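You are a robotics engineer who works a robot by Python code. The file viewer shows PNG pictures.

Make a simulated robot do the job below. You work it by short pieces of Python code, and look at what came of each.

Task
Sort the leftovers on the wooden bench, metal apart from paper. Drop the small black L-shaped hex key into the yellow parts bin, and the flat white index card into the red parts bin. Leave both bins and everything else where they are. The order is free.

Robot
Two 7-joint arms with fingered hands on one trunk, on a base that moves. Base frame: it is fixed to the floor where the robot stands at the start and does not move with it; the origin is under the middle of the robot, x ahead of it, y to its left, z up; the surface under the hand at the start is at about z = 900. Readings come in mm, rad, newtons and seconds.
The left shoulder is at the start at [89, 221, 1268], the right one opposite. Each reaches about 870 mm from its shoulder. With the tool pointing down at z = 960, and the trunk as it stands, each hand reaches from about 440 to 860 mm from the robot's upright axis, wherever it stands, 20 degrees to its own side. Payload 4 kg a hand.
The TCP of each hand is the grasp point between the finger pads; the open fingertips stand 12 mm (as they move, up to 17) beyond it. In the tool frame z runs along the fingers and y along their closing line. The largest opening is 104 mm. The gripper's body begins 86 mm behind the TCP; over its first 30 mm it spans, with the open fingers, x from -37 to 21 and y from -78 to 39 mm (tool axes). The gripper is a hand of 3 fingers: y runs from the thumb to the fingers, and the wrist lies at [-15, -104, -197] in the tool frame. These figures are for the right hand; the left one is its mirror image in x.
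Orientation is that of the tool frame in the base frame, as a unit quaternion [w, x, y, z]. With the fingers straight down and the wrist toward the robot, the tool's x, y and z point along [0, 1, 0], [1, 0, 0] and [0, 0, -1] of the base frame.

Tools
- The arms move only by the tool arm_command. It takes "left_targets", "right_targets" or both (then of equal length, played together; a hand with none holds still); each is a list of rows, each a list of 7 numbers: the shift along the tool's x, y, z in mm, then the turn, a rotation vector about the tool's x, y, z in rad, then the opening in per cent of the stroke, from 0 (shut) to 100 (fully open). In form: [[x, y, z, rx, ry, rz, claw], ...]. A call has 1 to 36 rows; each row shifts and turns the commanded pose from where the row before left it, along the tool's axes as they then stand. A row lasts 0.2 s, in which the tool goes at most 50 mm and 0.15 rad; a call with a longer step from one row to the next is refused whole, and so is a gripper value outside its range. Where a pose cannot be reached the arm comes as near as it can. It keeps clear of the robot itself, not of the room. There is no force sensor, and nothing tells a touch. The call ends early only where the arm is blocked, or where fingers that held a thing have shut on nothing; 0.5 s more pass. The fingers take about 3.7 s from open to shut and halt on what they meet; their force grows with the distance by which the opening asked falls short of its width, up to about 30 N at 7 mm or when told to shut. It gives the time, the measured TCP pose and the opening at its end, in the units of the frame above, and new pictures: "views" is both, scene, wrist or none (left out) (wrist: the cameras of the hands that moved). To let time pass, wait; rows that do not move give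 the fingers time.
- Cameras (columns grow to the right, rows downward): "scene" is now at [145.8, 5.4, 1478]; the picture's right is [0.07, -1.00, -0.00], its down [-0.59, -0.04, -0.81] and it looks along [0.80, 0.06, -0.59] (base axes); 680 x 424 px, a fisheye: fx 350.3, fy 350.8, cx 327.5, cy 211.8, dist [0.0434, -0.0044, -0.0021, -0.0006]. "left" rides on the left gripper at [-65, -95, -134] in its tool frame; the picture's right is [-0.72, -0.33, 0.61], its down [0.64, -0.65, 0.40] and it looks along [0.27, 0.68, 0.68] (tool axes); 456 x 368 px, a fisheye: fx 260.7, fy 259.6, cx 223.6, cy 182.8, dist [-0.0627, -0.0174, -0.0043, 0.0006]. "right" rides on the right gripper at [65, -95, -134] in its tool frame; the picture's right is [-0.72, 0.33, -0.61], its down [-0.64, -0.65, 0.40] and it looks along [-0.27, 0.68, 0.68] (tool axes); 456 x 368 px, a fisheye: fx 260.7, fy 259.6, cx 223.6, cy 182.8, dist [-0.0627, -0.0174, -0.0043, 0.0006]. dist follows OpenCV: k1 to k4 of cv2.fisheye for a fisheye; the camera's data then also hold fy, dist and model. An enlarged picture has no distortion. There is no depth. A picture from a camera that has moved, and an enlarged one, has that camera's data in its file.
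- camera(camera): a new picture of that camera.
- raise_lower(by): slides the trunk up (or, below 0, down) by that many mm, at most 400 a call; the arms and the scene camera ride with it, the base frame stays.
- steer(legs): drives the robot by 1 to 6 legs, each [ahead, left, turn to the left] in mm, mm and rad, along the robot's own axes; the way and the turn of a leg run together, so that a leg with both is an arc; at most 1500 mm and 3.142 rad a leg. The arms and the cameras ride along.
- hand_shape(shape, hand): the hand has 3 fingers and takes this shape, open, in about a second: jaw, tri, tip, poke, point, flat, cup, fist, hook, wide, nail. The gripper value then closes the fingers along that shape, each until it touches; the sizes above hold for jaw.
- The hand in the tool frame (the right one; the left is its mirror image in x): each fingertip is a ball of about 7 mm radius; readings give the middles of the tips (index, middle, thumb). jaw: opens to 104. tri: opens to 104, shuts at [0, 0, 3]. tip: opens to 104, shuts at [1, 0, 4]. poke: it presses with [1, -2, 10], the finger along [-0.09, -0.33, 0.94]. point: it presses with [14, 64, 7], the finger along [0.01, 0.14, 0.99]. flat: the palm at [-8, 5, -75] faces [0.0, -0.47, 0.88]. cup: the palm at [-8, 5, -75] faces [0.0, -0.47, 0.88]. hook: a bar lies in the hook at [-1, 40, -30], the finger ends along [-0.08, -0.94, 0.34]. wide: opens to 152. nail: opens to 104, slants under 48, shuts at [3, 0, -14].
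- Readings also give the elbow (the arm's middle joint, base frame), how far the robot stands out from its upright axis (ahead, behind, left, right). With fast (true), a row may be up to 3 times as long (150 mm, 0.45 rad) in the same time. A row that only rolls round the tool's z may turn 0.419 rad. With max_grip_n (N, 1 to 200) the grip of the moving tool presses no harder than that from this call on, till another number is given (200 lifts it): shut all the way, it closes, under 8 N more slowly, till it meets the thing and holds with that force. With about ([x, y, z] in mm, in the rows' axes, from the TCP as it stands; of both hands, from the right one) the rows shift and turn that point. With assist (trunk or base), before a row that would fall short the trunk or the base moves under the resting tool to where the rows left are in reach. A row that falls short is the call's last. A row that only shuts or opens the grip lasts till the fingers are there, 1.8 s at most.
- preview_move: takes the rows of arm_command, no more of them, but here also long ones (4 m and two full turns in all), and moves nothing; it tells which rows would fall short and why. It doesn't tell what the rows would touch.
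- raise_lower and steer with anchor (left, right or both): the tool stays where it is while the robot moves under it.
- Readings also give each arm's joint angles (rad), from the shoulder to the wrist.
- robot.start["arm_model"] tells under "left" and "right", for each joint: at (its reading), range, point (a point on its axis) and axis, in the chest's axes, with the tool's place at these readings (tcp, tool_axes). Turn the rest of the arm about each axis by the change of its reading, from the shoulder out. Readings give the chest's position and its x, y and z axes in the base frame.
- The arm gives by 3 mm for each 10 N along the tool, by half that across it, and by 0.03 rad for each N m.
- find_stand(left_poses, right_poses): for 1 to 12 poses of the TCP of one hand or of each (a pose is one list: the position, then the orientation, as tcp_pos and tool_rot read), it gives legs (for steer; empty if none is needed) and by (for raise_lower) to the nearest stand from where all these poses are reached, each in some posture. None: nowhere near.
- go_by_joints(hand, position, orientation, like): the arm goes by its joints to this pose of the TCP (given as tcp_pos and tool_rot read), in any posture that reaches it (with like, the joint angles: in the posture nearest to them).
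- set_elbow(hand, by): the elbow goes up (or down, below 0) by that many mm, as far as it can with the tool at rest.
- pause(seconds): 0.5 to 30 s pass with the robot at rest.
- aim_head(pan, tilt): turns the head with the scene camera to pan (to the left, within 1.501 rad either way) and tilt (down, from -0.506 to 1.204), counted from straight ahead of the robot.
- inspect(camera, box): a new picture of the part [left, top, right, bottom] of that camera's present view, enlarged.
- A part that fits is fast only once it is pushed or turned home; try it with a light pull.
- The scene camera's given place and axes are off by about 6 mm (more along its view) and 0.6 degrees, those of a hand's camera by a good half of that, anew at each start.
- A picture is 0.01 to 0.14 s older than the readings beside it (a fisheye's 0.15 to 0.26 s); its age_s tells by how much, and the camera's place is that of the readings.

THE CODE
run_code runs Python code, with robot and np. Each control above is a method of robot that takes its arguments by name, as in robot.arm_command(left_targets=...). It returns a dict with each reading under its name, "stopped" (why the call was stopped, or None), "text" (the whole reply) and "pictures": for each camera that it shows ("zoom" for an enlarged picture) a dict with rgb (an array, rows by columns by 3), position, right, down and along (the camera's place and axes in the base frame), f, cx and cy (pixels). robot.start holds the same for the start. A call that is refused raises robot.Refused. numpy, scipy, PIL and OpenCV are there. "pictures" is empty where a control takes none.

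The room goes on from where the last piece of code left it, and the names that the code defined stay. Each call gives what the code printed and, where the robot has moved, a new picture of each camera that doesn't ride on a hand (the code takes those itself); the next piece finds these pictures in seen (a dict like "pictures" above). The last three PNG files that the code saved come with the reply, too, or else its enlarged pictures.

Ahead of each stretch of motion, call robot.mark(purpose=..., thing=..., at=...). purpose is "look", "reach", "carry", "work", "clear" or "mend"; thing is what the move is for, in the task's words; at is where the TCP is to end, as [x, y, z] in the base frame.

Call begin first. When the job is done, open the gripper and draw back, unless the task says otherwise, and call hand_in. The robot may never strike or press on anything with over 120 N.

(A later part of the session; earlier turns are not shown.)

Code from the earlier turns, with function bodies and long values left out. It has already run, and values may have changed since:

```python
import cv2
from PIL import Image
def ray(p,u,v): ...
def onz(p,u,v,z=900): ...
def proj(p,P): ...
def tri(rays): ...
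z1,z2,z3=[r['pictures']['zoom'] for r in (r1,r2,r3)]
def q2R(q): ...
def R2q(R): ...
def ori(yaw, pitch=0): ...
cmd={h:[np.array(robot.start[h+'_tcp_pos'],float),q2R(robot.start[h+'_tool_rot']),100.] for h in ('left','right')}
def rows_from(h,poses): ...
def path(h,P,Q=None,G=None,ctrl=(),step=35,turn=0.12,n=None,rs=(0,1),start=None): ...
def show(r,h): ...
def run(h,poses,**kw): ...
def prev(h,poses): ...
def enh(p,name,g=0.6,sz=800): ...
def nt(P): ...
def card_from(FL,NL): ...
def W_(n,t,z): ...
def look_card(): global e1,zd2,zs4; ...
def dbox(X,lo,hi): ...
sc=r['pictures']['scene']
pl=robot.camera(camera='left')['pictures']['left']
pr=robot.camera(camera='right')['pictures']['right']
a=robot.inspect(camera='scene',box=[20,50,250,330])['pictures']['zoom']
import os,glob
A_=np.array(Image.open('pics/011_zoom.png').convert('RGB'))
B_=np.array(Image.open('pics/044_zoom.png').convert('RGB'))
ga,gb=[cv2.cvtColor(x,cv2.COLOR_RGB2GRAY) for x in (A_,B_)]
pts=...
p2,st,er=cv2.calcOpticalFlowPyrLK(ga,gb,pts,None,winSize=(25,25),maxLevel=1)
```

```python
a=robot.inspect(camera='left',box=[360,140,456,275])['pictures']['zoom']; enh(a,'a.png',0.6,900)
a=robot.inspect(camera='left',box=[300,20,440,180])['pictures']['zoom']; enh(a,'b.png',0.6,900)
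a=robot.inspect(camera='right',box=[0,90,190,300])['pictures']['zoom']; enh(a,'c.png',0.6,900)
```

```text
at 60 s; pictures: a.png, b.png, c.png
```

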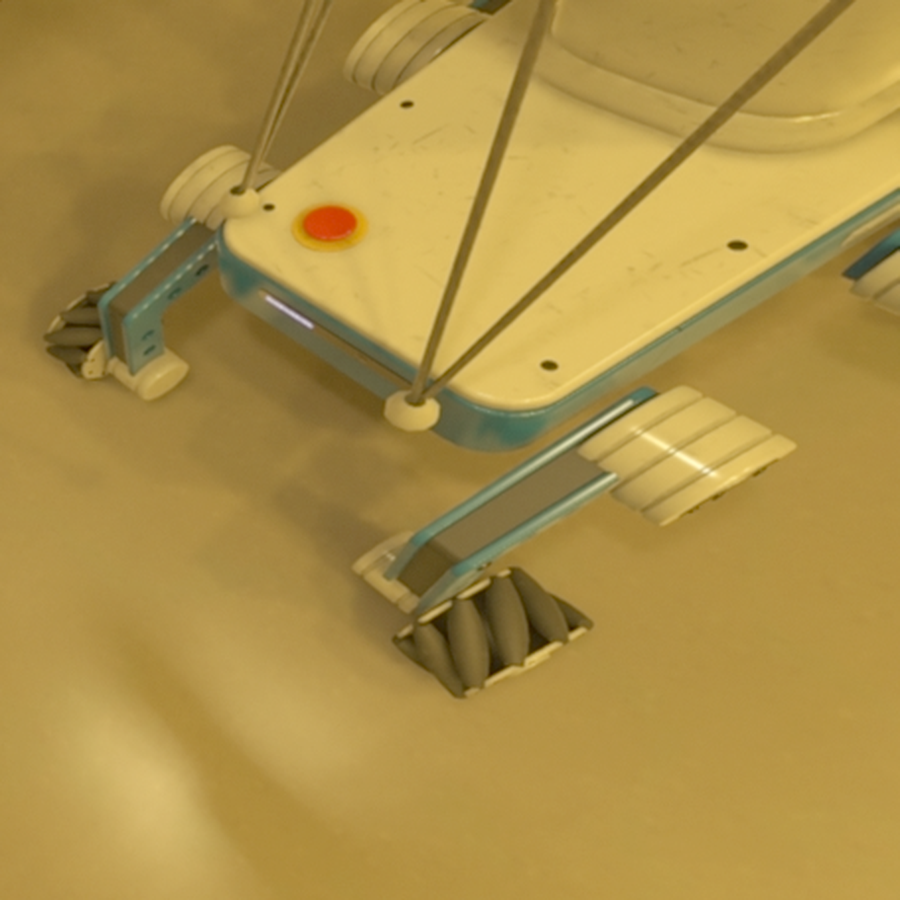

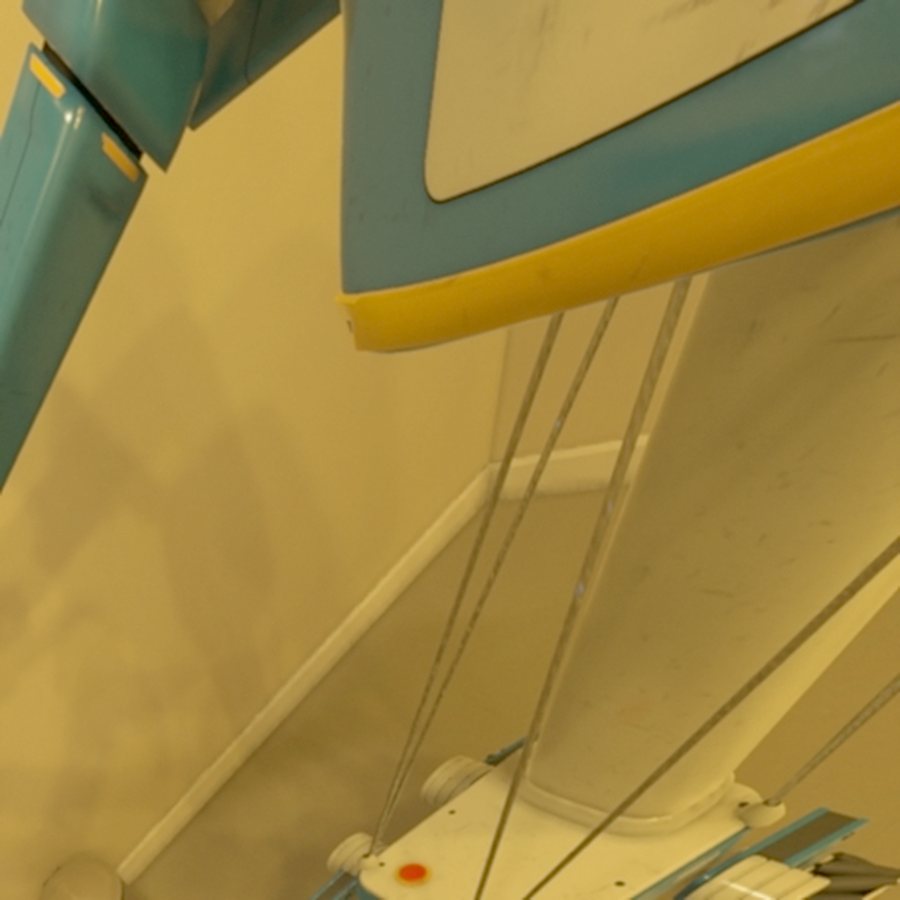

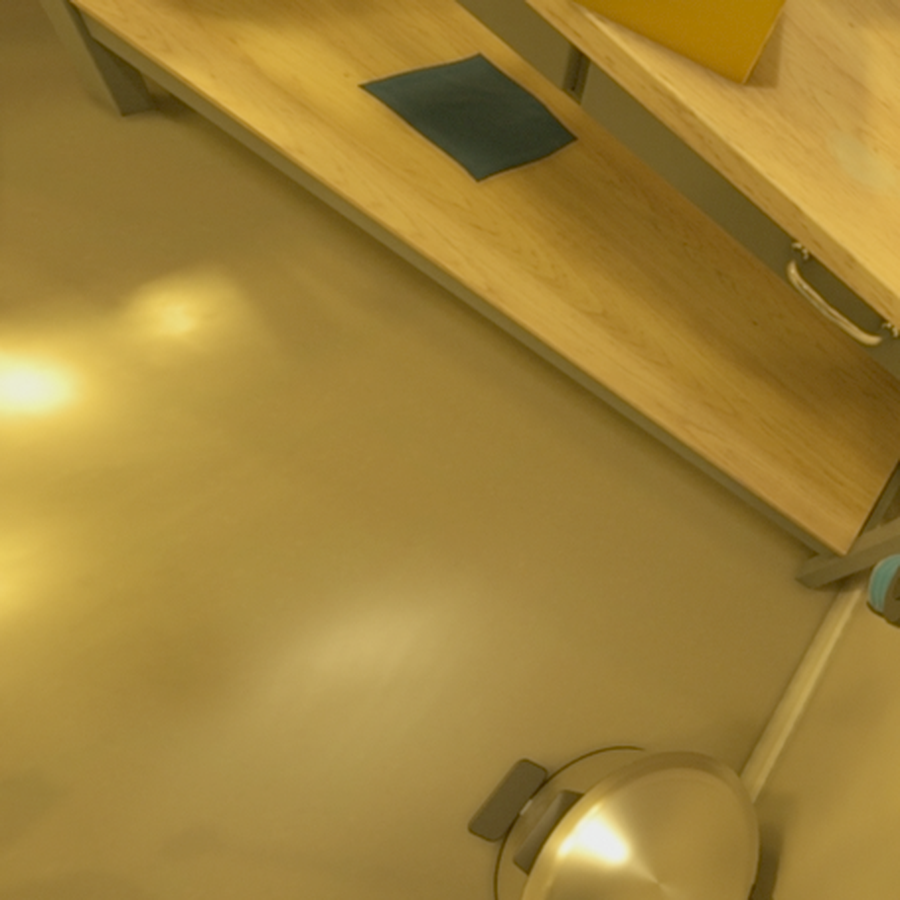

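```python
print('can top',*tri([ray(sc,466,198),ray(pl,551/2,361/2)]))
print('can base',[onz(sc,u,v,0) for u,v in [(413,228),(438,254),(402,230)]])
print('shelf corner R',*tri([ray(sc,432,104),ray(z3,396,494),ray(pr,337/2,512/2)]))
print('legs',onz(sc,424,133,0),onz(sc,159,168,0))
print('floor limit',[onz(sc,u,v,0) for u,v in [(200,143),(300,128),(400,116)]])
```

```text
can top [  19.715 -496.326  336.088] [np.float64(2.334235180232136), np.float64(2.334235180232194)]
can base [array([  22.677, -377.917,    0.   ]), array([ -97.507, -480.37 ,    0.   ]), array([  14.21 , -327.587,    0.   ])]
shelf corner R [ 524.505 -477.957  234.347] [np.float64(8.386197272614448), np.float64(10.48683381643338), np.float64(4.926919656502812)]
legs [ 519.179 -489.259    0.   ] [341.545 834.781   0.   ]
floor limit [array([475.279, 632.771,  -0.   ]), array([544.112, 128.576,   0.   ]), array([ 620.443, -376.751,    0.   ])]
at 60 s; pictures: none, as the robot has not moved
```

```python
robot.mark(purpose='mend',thing='hex key',at=[-23,120,450])
r=robot.raise_lower(by=-400); print(r['stopped'])
r=robot.raise_lower(by=-250); print(r['stopped'])
r=robot.aim_head(pan=0.0,tilt=0.65)
print(r['text'])
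sc=r['pictures']['scene']
a=robot.inspect(camera='scene',box=[60,130,330,330])['pictures']['zoom']; enh(a,'a.png',0.55,900)
a=robot.inspect(camera='scene',box=[280,120,540,320])['pictures']['zoom']; enh(a,'b.png',0.55,900)
pr=robot.camera(camera='right')['pictures']['right']; enh(pr,'r.png',0.6,912)
```

```text
None
None
time: 70.1
left_tcp_pos: [-24.4, 118.7, 452.4]
left_tool_rot: [0.001, 1.0, -0.019, -0.001]
left_width: 16.1
left_shape: nail
left_fingertips: [[-2.4, 15.9, -13.1], [7.9, -3.9, -47.5], [-2.9, -16.0, -15.5]]
left_joint angles: [0.99, 0.927, -0.63, 1.696, 1.792, -1.452, -0.731]
left_elbow: [-234.3, 427.2, 544.7]
right_tcp_pos: [118.7, -255.0, 503.5]
right_tool_rot: [0.001, 0.661, 0.751, 0.001]
right_width: 44.9
right_shape: jaw
right_fingertips: [[7.3, 29.1, 4.2], [-10.5, 30.0, 4.2], [-0.3, -30.3, 2.4]]
right_joint angles: [0.934, 0.635, -0.112, 1.532, 0.677, -1.707, 0.225]
right_elbow: [-217.0, -369.0, 496.4]
trunk travel left (down, up): [-21.0, 919.0]
robot x, y, heading: [-564.0, 2.8, -0.004]
stands out: [748.0, 305.0, 506.0, 442.0]
chest position: [-559.8, 2.4, 606.4]
chest axes: [[1.0, -0.0063, -0.003], [0.0063, 1.0, 0.0], [0.003, 0.0, 1.0]]
head pan, tilt: [-0.002, 0.651]
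at 70 s; pictures: scene, a.png, b.png, r.png
```

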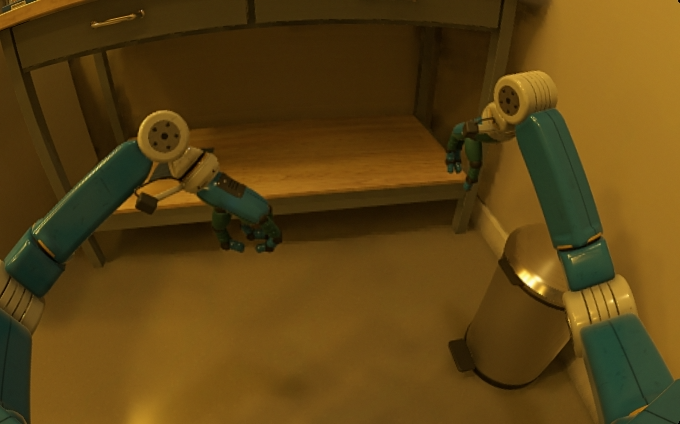

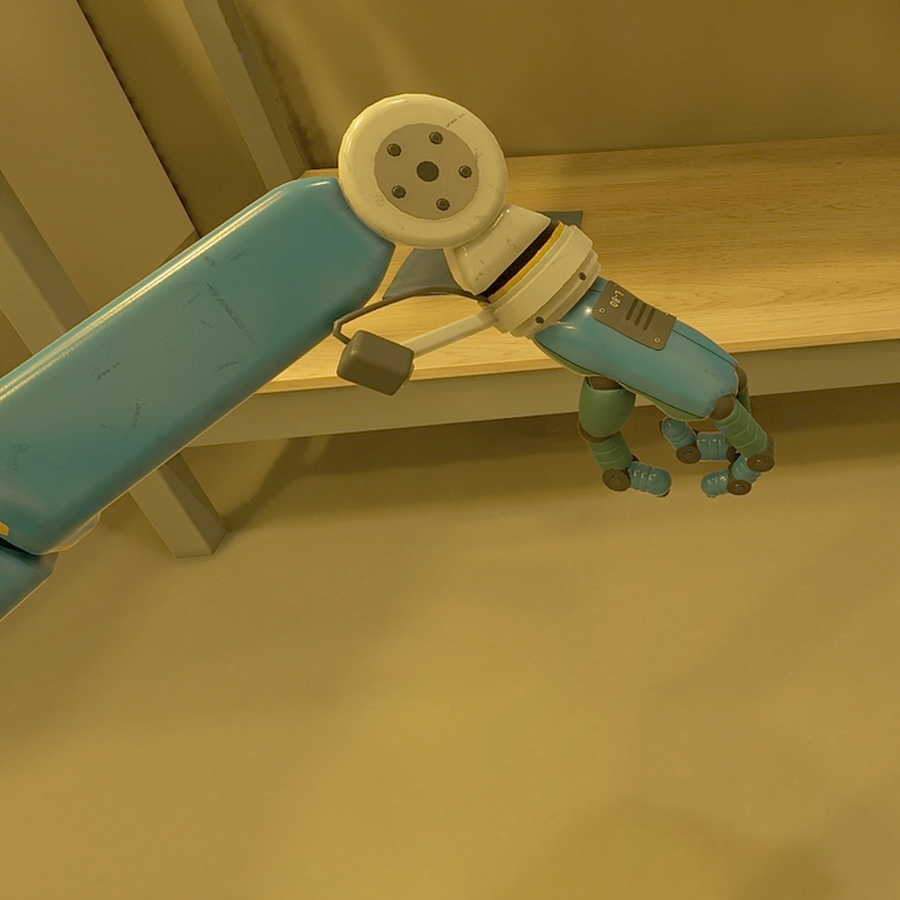

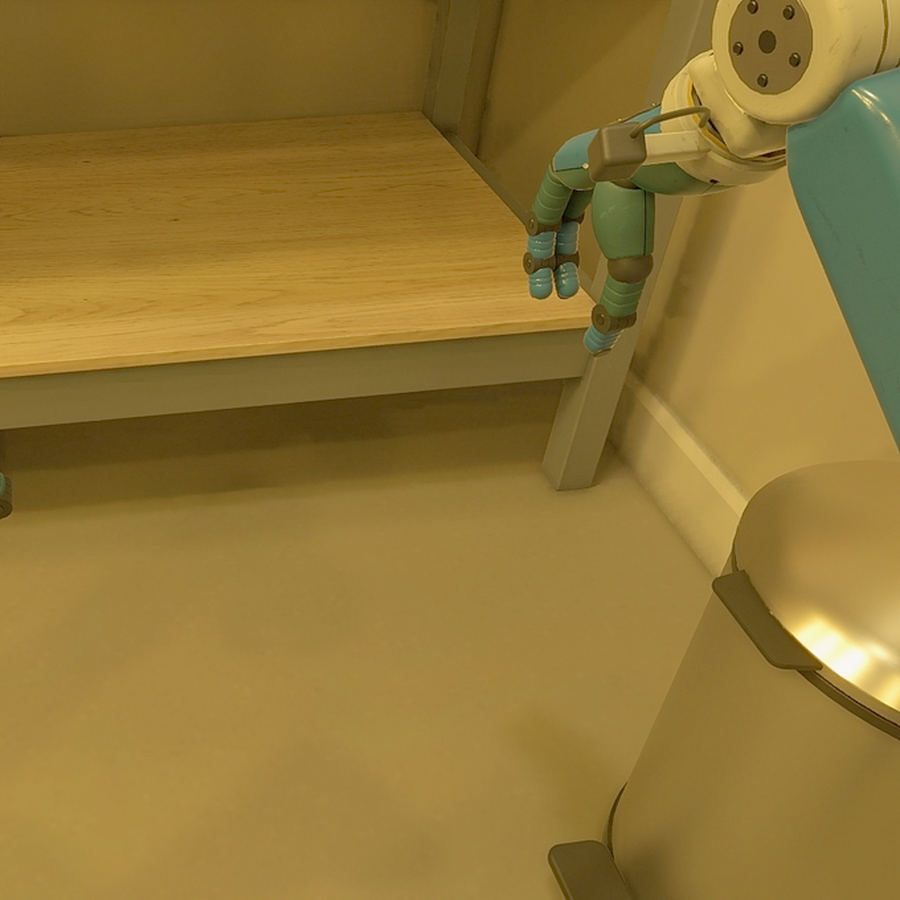

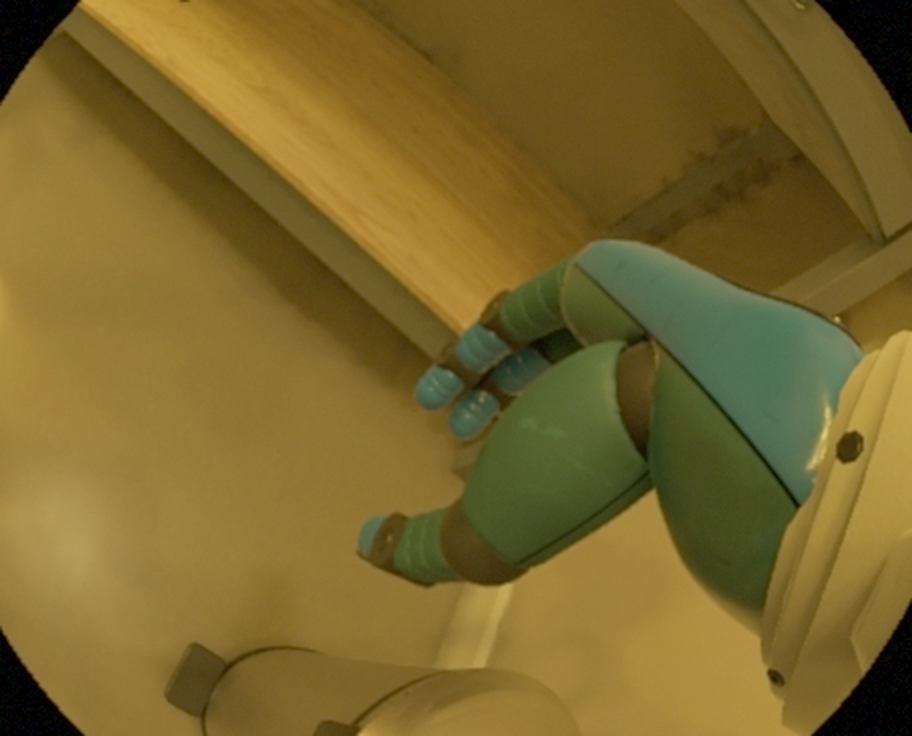

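```python
def sync(r):
    for h in ('left','right'):
        cmd[h][0]=np.array(r[h+'_tcp_pos'],float); cmd[h][1]=q2R(r[h+'_tool_rot'])
sync(r)
robot.mark(purpose='look',thing='hex key',at=[80,110,70])
ps=path('left',[80,110,70],ori(5,12),16,step=42,turn=0.125); print(len(ps))
pv=prev('left',ps)
if 'every row is in reach' in pv['text']:
    r=run('left',ps,views='wrist')
    pl=r['pictures']['left']; enh(pl,'l.png',0.55,912)
```

```text
18
every row is in reach
left fingertips at the last pose, as now bent (base frame): [[94.0, 107.0, 86.0], [66.0, 116.0, 115.0], [62.0, 104.0, 81.0]]
stopped None t 74.3
left_tcp_pos [79.4, 110.0, 68.2]
left_tool_rot [0.07, 0.675, 0.731, 0.077]
left_width 16.3
left_fingertips [[-2.4, 15.9, -13.1], [7.9, -3.9, -47.5], [-2.9, -16.0, -15.5]]
left_joint angles [0.401, 0.215, -0.585, 1.176, -0.288, -0.782, 0.984]
left_elbow [-337.5, 266.8, 326.9]
cmd [ 80. 110.  70.] [0.071 0.672 0.733 0.077] rot err [0.001 0.    0.008] chest [-560.0, 0.4, 605.0]
at 74 s; pictures: scene, l.png
```

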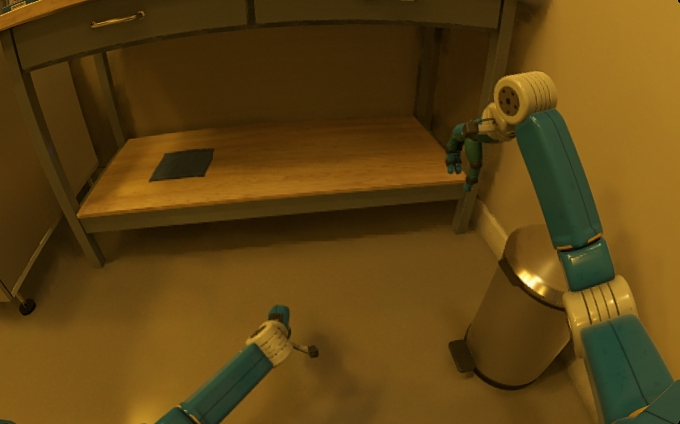

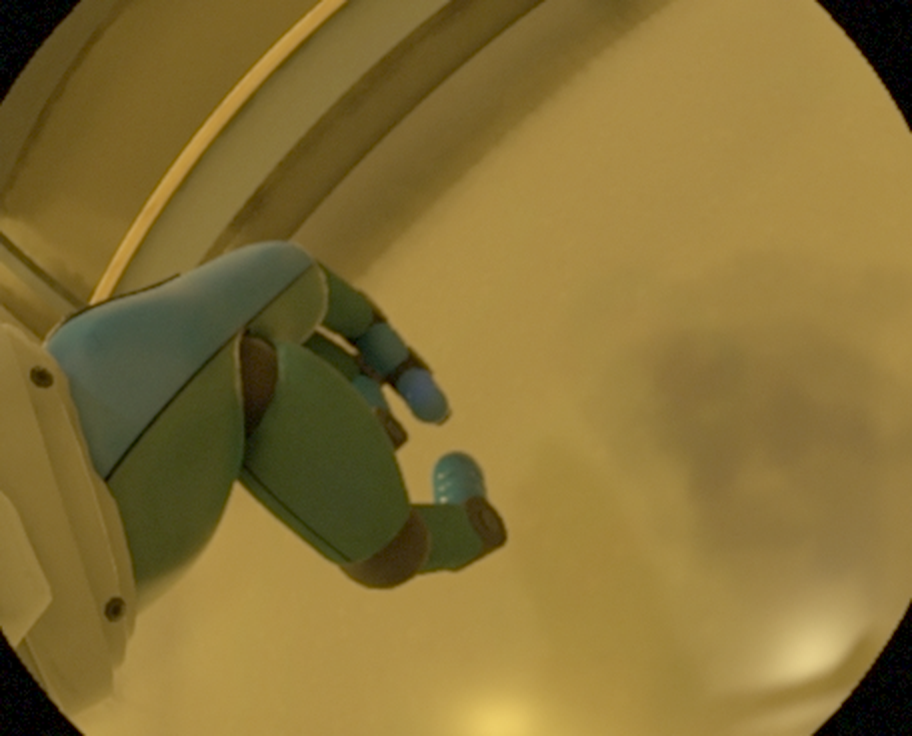

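```python
for i,bx in enumerate([[100,40,220,150],[180,0,300,90],[250,0,400,30]]):
    a=robot.inspect(camera='left',box=bx)['pictures']['zoom']; enh(a,f'v{i}.png',0.55,800)
```

```text
at 74 s; pictures: v0.png, v1.png, v2.png
```

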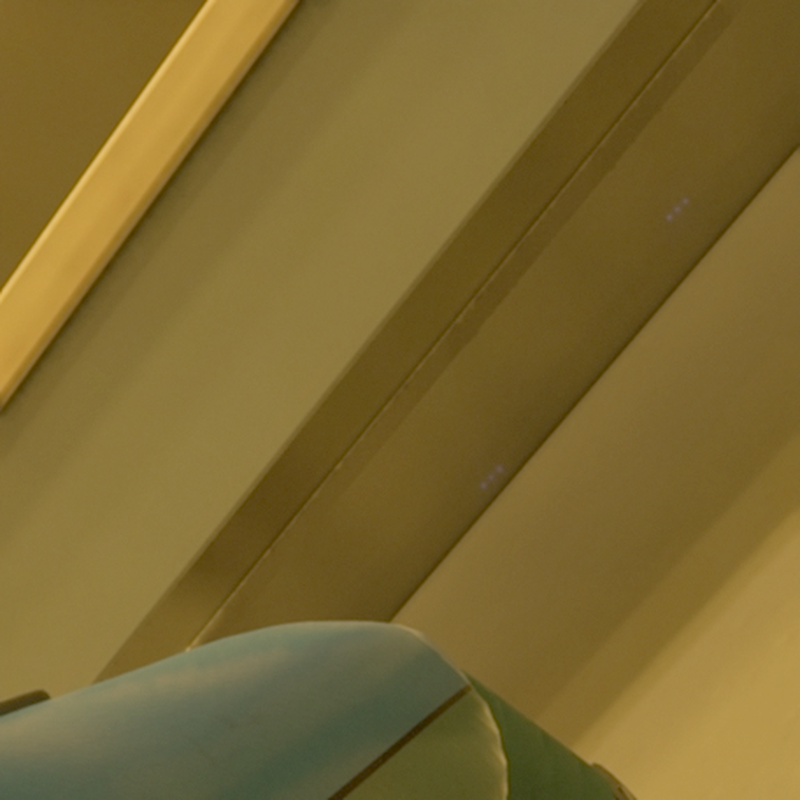

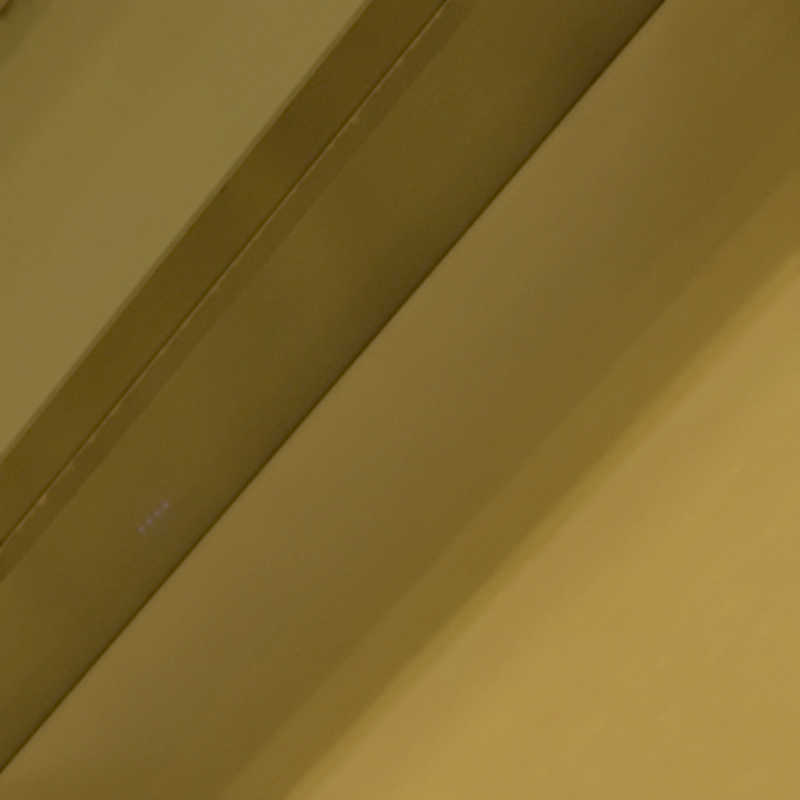

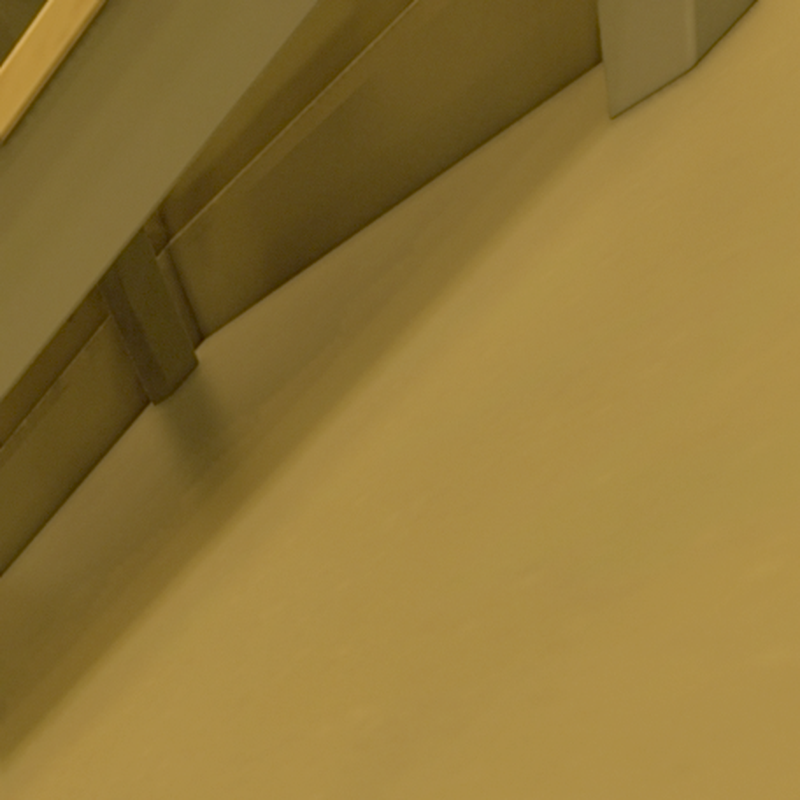

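```python
a=robot.inspect(camera='scene',box=[0,120,260,340])['pictures']['zoom']; enh(a,'a.png',0.55,900)
r=robot.aim_head(pan=1.4,tilt=0.6)
sc=r['pictures']['scene']; enh(sc,'b.png',0.6,1360)
```

```text
at 76 s; pictures: scene, a.png, b.png
```

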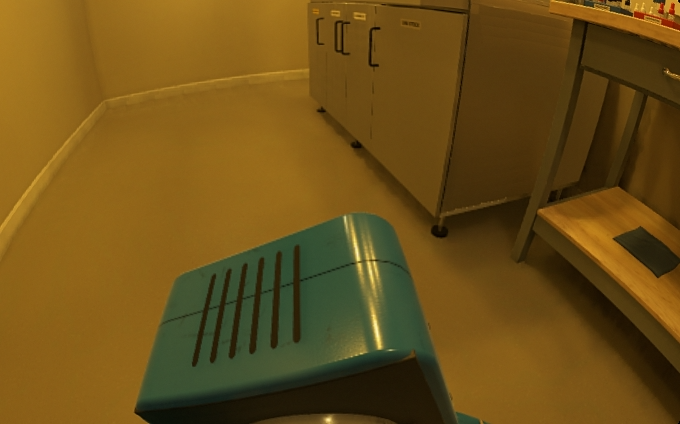

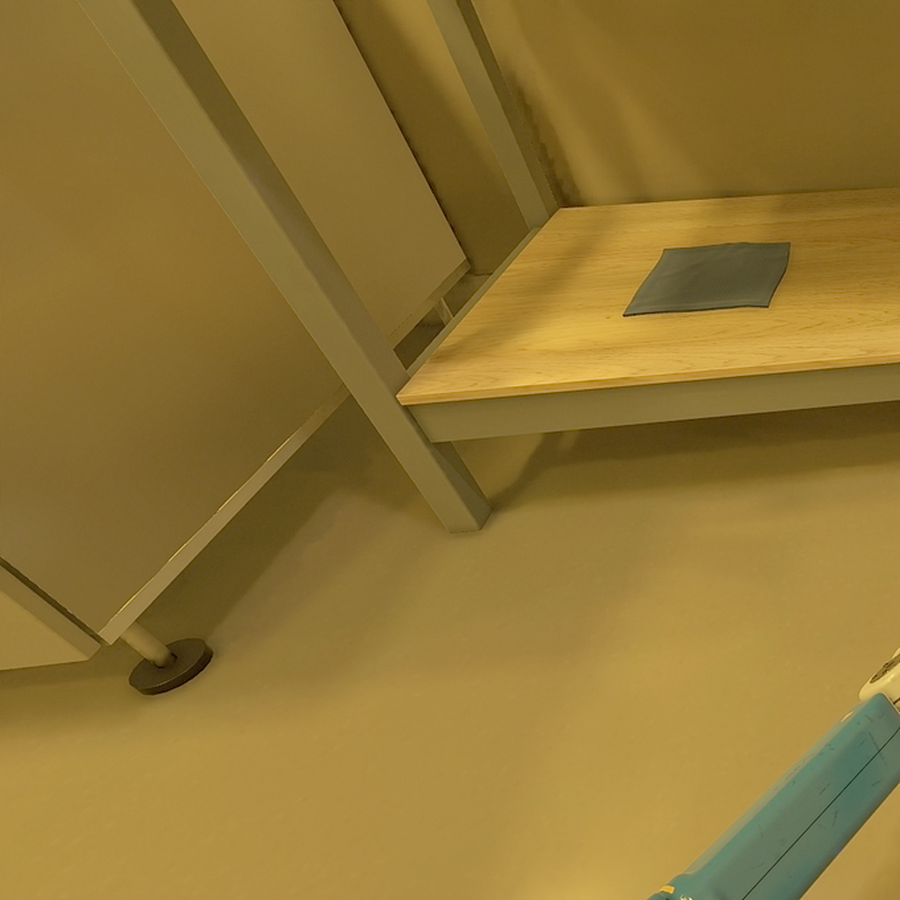

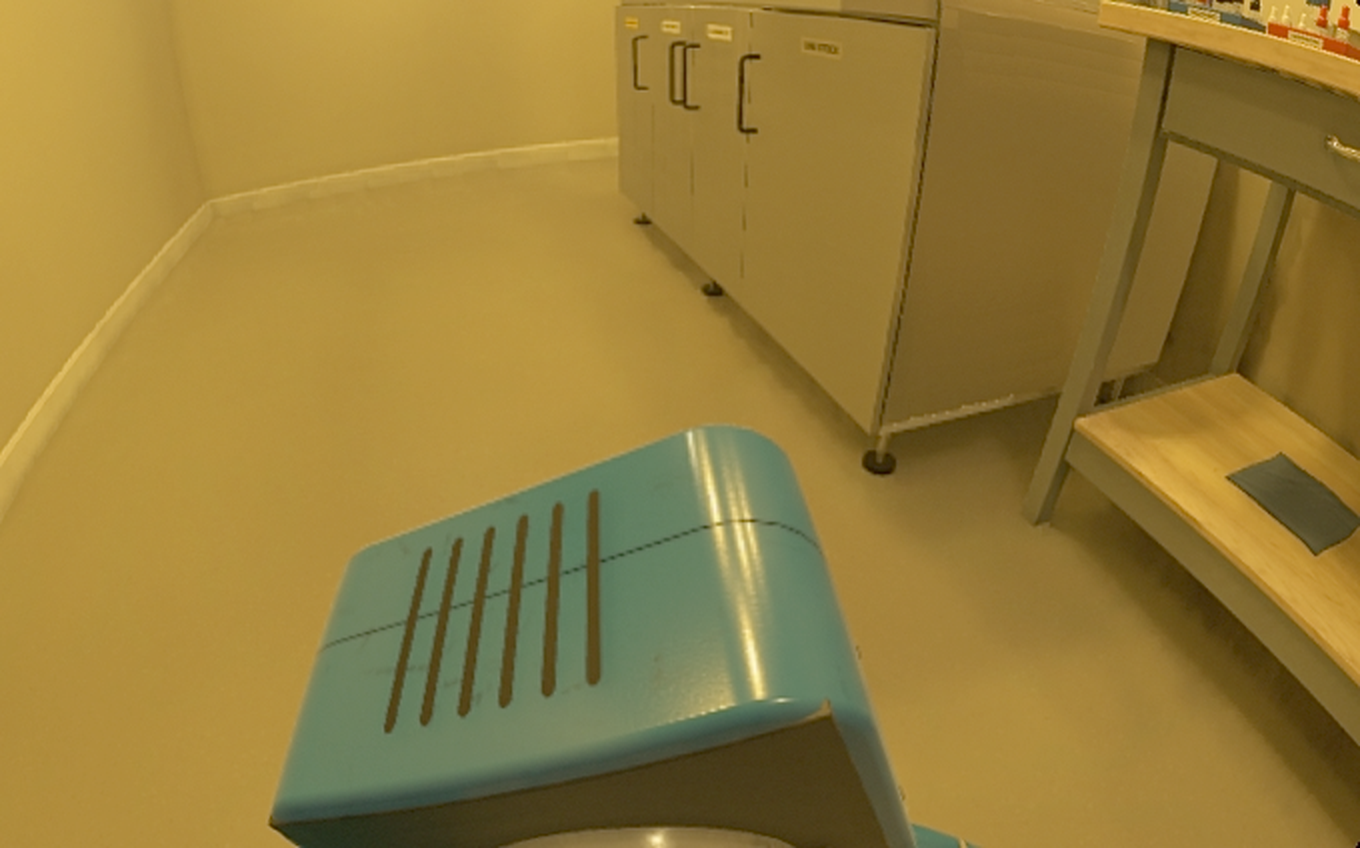

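```python
robot.mark(purpose='look',thing='hex key',at=[-20,100,60])
ps=path('left',[-20,100,60],ori(-135,12),16,step=42,turn=0.14); print(len(ps))
pv=prev('left',ps)
if 'every row is in reach' in pv['text']:
    r=run('left',ps,views='wrist')
    pl=r['pictures']['left']; enh(pl,'l.png',0.55,912)
    a=robot.inspect(camera='left',box=[220,0,400,120])['pictures']['zoom']; enh(a,'a.png',0.55,900)
```

```text
22
left hand would fall short: row 17, 18, 19, 20, 21 (row 17: the arm is stretched; short by 3.0 mm and 0.105 rad; no clear posture reaches the last pose from here; it does with the base 200.0 mm ahead and 0.0 to the left; it does with the tool turned by [0.0, -0.524, 0.07] rad about the base axes; with assist the robot looks for a place from which the rows are in reach)
left fingertips at the last pose, as now bent (base frame): [[-30.0, 92.0, 75.0], [-4.0, 103.0, 104.0], [-8.0, 115.0, 71.0]]
at 76 s; pictures: scene
```

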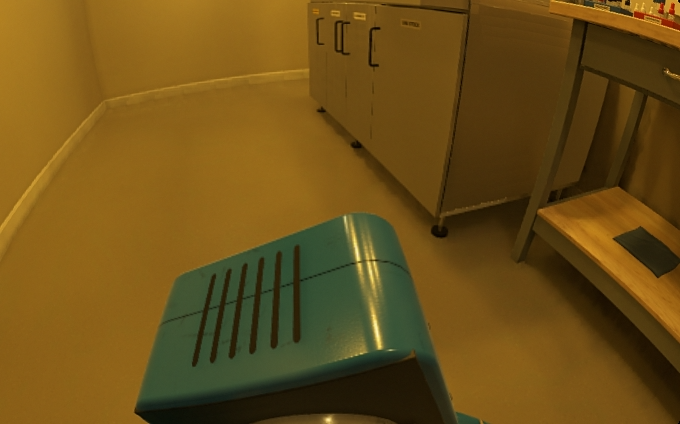

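```python
robot.mark(purpose='look',thing='hex key',at=[-110,60,80])
ps=path('left',[-110,60,80],ori(-130,3),16,step=42,turn=0.14); print(len(ps))
pv=prev('left',ps)
if 'every row is in reach' in pv['text']:
    r=run('left',ps,views='wrist')
    pl=r['pictures']['left']; enh(pl,'l.png',0.55,912)
    a=robot.inspect(camera='left',box=[220,0,400,120])['pictures']['zoom']; enh(a,'a.png',0.55,900)
```

```text
22
every row is in reach
left fingertips at the last pose, as now bent (base frame): [[-121.0, 49.0, 93.0], [-99.0, 59.0, 126.0], [-101.0, 74.0, 93.0]]
stopped None t 81.0
left_tcp_pos [-109.1, 59.5, 79.2]
left_tool_rot [0.026, 0.939, -0.342, -0.009]
left_width 16.3
left_fingertips [[-2.4, 15.9, -13.1], [7.9, -3.9, -47.5], [-2.9, -16.0, -15.5]]
left_joint angles [1.365, 0.394, -2.325, 1.141, -0.028, 0.782, 0.799]
left_elbow [-161.6, 253.7, 541.9]
cmd [-110.   60.   80.] [ 0.025  0.939 -0.342 -0.009] rot err [-0.003  0.001  0.   ] chest [-559.8, 0.4, 604.7]
at 81 s; pictures: scene, l.png, a.png
```

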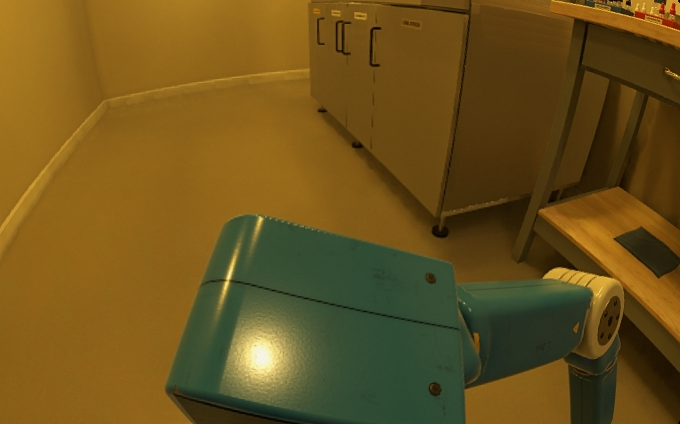

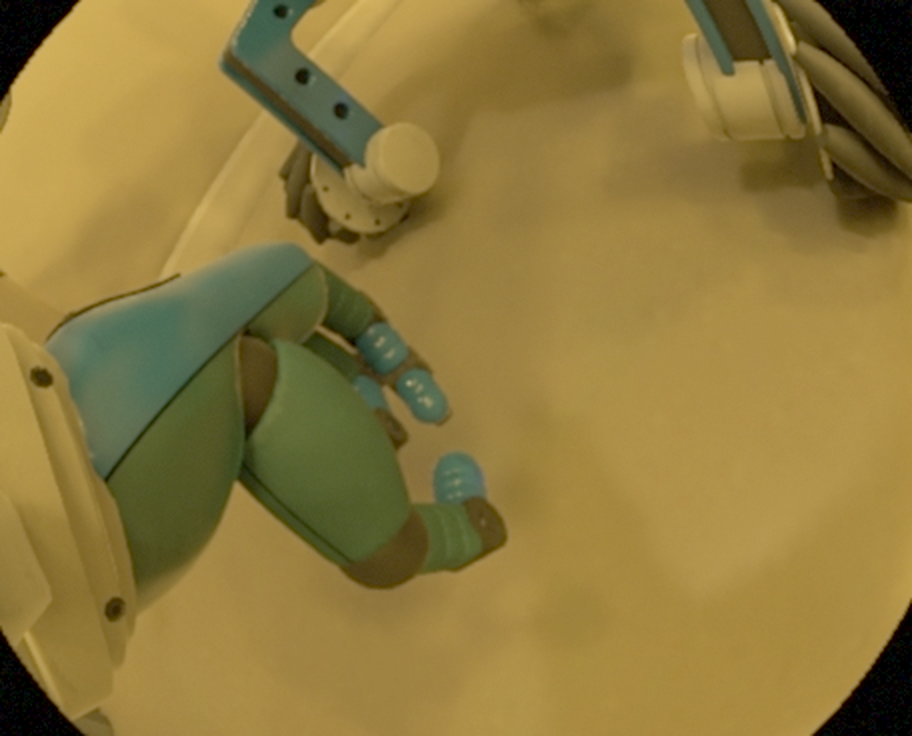

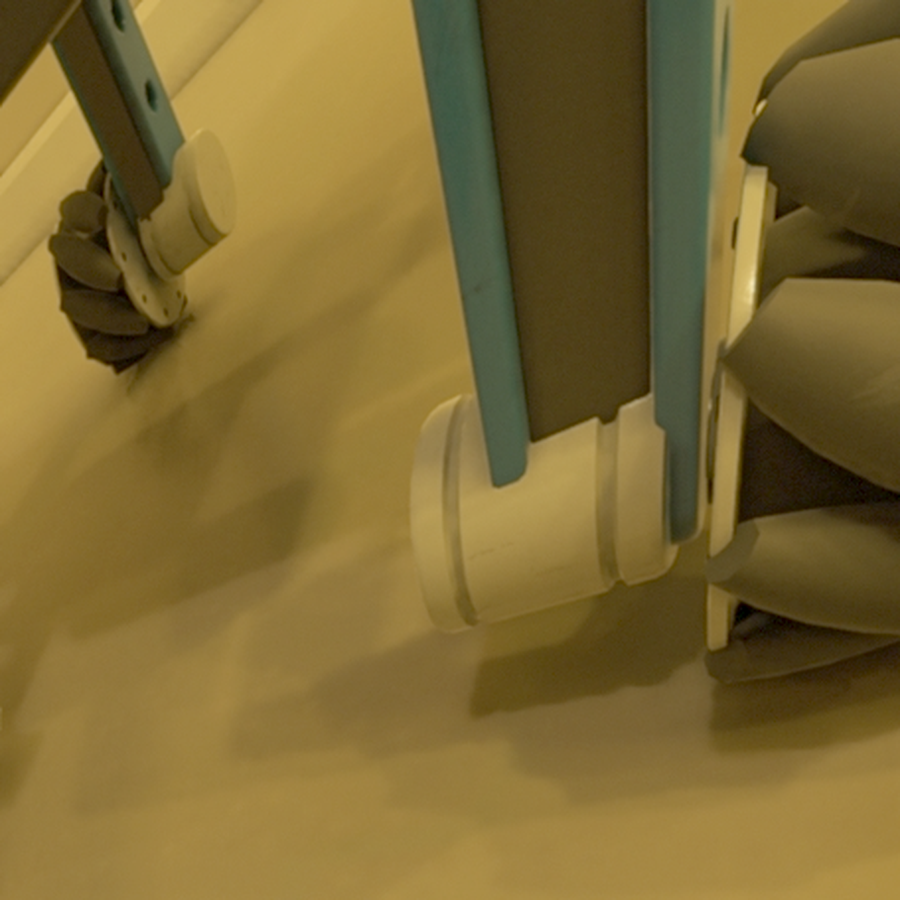

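```python
a=robot.inspect(camera='left',box=[60,0,260,140])['pictures']['zoom']; enh(a,'a.png',0.55,900)
a=robot.inspect(camera='left',box=[130,0,400,10])['pictures']['zoom']; enh(a,'b.png',0.55,900)
a=robot.inspect(camera='scene',box=[0,60,330,424])['pictures']['zoom']; enh(a,'c.png',0.55,900)
```

```text
at 81 s; pictures: a.png, b.png, c.png
```

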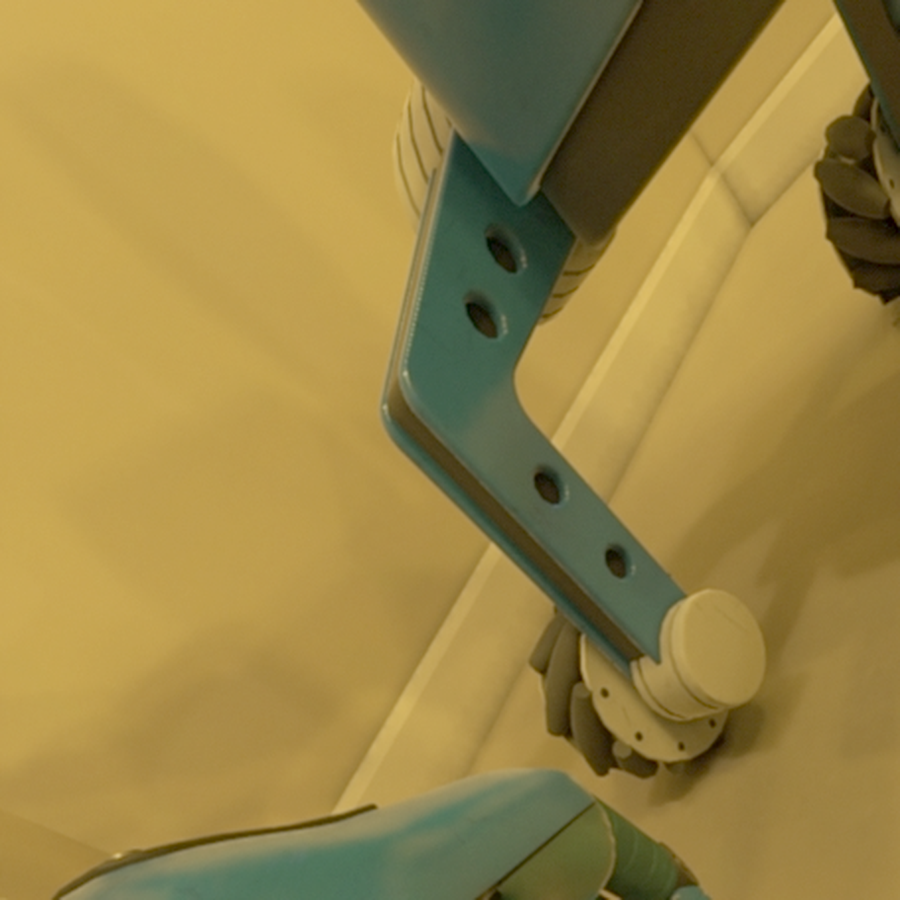

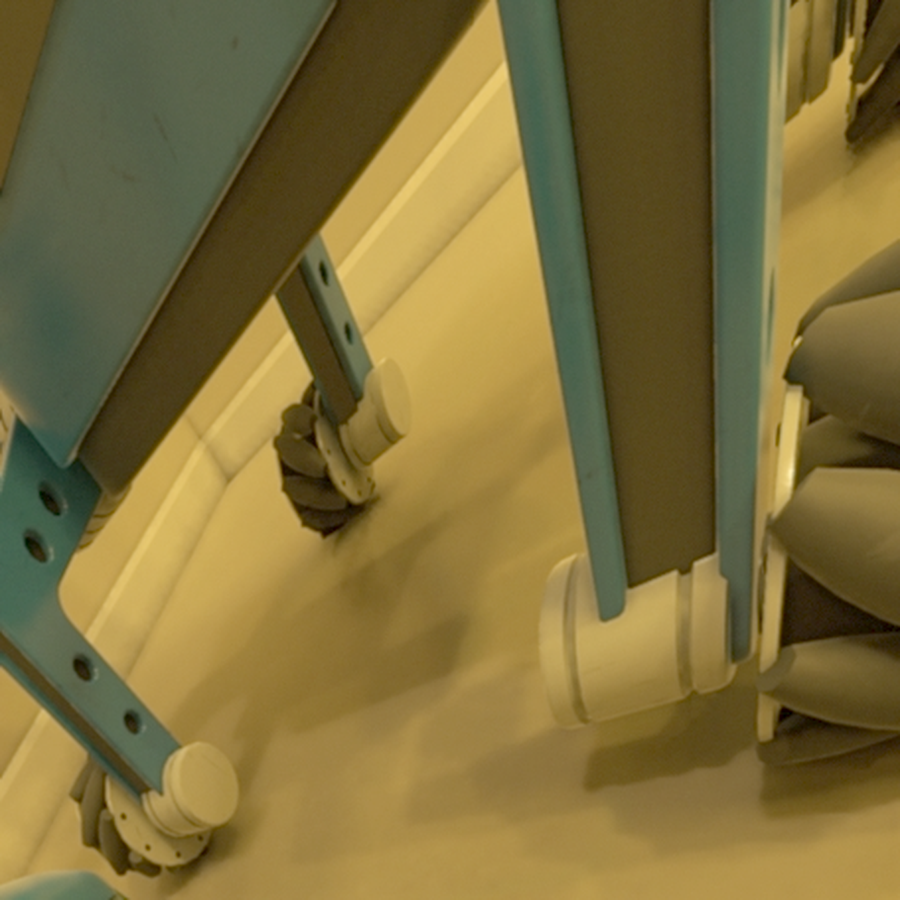

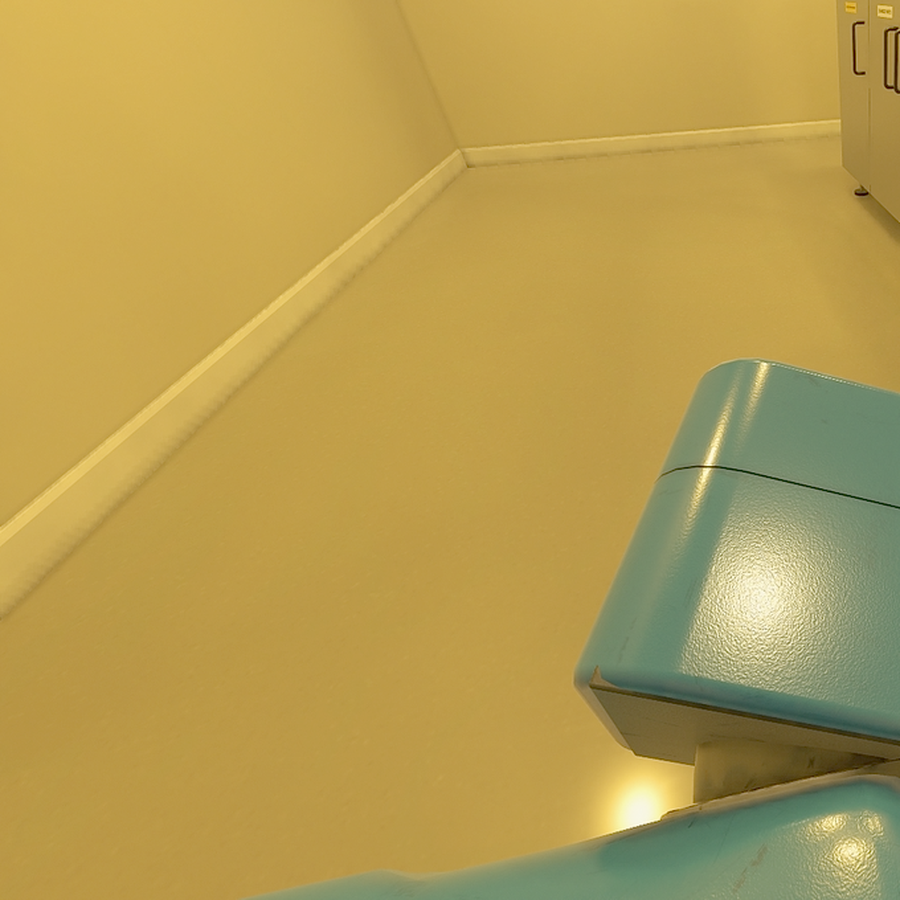

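```python
import json
fs=sorted(f for f in os.listdir('pics') if f.endswith('.png')); print(fs)
def ld(n): return np.array(Image.open('pics/'+n).convert('RGB'))
sn=[f for f in fs if 'scene' in f and int(f[:3])<53]; print(sn)
print(open('pics/001_scene.json').read())
```

```text
['000_left.png', '000_right.png', '000_scene.png', '001_scene.png', '002_zoom.png', '003_zoom.png', '004_zoom.png', '005_right.png', '006_left.png', '007_zoom.png', '008_zoom.png', '009_zoom.png', '010_zoom.png', '011_zoom.png', '012_zoom.png', '015_scene.png', '017_left.png', '018_scene.png', '019_zoom.png', '020_zoom.png', '021_zoom.png', '022_zoom.png', '024_zoom.png', '025_zoom.png', '026_scene.png', '027_zoom.png', '028_zoom.png', '030_zoom.png', '031_zoom.png', '032_scene.png', '034_zoom.png', '035_zoom.png', '036_scene.png', '038_zoom.png', '039_zoom.png', '040_scene.png', '042_left.png', '043_scene.png', '044_zoom.png', '045_zoom.png', '046_zoom.png', '047_zoom.png', '048_zoom.png', '049_zoom.png', '050_left.png', '051_scene.png', '052_scene.png', '053_zoom.png', '054_scene.png', '055_right.png', '056_zoom.png', '057_zoom.png', '058_zoom.png', '059_zoom.png', '060_zoom.png', '061_zoom.png', '062_zoom.png', '063_zoom.png', '064_zoom.png', '065_zoom.png', '066_zoom.png', '067_zoom.png', '068_right.png', '069_scene.png', '070_zoom.png', '071_zoom.png', '073_zoom.png', '074_zoom.png', '075_scene.png', '077_zoom.png', '078_zoom.png', '079_scene.png', '080_left.png', '081_zoom.png', '082_zoom.png', '083_zoom.png', '086_zoom.png', '087_zoom.png', '088_scene.png', '090_zoom.png', '091_zoom.png', '092_zoom.png', '093_scene.png', '095_zoom.png', '096_zoom.png', '097_zoom.png', '098_scene.png', '100_zoom.png', '101_zoom.png', '102_zoom.png', '103_scene.png', '105_scene.png', '109_right.png', '110_zoom.png',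 '111_zoom.png', '112_scene.png', '114_zoom.png', '115_zoom.png', '116_zoom.png', '117_scene.png', '119_zoom.png', '120_zoom.png', '121_zoom.png', '122_scene.png', '124_scene.png', '125_right.png', '126_scene.png', '127_right.png', '128_scene.png', '129_right.png', '130_left.png', '131_zoom.png', '132_scene.png', '133_zoom.png', '134_zoom.png', '135_scene.png', '136_zoom.png', '137_scene.png', '138_left.png', '139_right.png', '140_zoom.png', '141_zoom.png', '142_zoom.png', '143_zoom.png', '146_scene.png', '147_zoom.png', '148_zoom.png', '149_right.png', '150_scene.png', '152_left.png', '153_scene.png', '154_zoom.png', '155_zoom.png', '156_zoom.png', '157_zoom.png', '158_scene.png', '159_scene.png', '161_scene.png', '163_left.png', '164_zoom.png', '165_scene.png', '166_zoom.png', '167_zoom.png', '168_zoom.png']
['000_scene.png', '001_scene.png', '015_scene.png', '018_scene.png', '026_scene.png', '032_scene.png', '036_scene.png', '040_scene.png', '043_scene.png', '051_scene.png', '052_scene.png']
{"position": [145.8, 5.4, 1478.0], "right": [0.0738, -0.9973, -0.0012], "down": [-0.5907, -0.0427, -0.8058], "along": [0.8035, 0.0601, -0.5923], "f": 350.3, "cx": 327.5, "cy": 211.8, "fy": 350.8, "dist": [0.0434, -0.0044, -0.0021, -0.0006], "model": "fisheye", "age_s": 0.204}
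at 81 s; pictures: none, as the robot has not moved
```

```python
def align(A,Bm):
    a=cv2.cvtColor(A,cv2.COLOR_RGB2GRAY); b=cv2.cvtColor(Bm,cv2.COLOR_RGB2GRAY)
    p=cv2.goodFeaturesToTrack(a,400,0.01,6); q,st,_=cv2.calcOpticalFlowPyrLK(a,b,p,None)
    M,_=cv2.estimateAffine2D(q[st==1],p[st==1],ransacReprojThreshold=0.6)
    return cv2.warpAffine(Bm,M,(A.shape[1],A.shape[0]),flags=cv2.INTER_CUBIC)
ref=ld('051_scene.png')
bef=[align(ref,ld(n)).astype(float) for n in ('001_scene.png','018_scene.png','036_scene.png','040_scene.png')]
ds=[]
for b_ in bef:
    k=np.median(ref.sum(2)/(b_.sum(2)+1)); ds.append(np.abs(cv2.GaussianBlur(b_*k-ref,(3,3),0.7)).sum(2))
d=np.min(ds,0)
Image.fromarray(np.clip(d*4,0,255).astype(np.uint8)).resize((1360,848)).save('a.png')
Image.fromarray((255*(ref/255.)**0.7).astype(np.uint8)).resize((1700,1060),Image.LANCZOS).save('b.png')
Image.fromarray((255*(ld('040_scene.png')/255.)**0.7).astype(np.uint8)).resize((1700,1060),Image.LANCZOS).save('c.png')
```

```text
at 81 s; pictures: a.png, b.png, c.png
```

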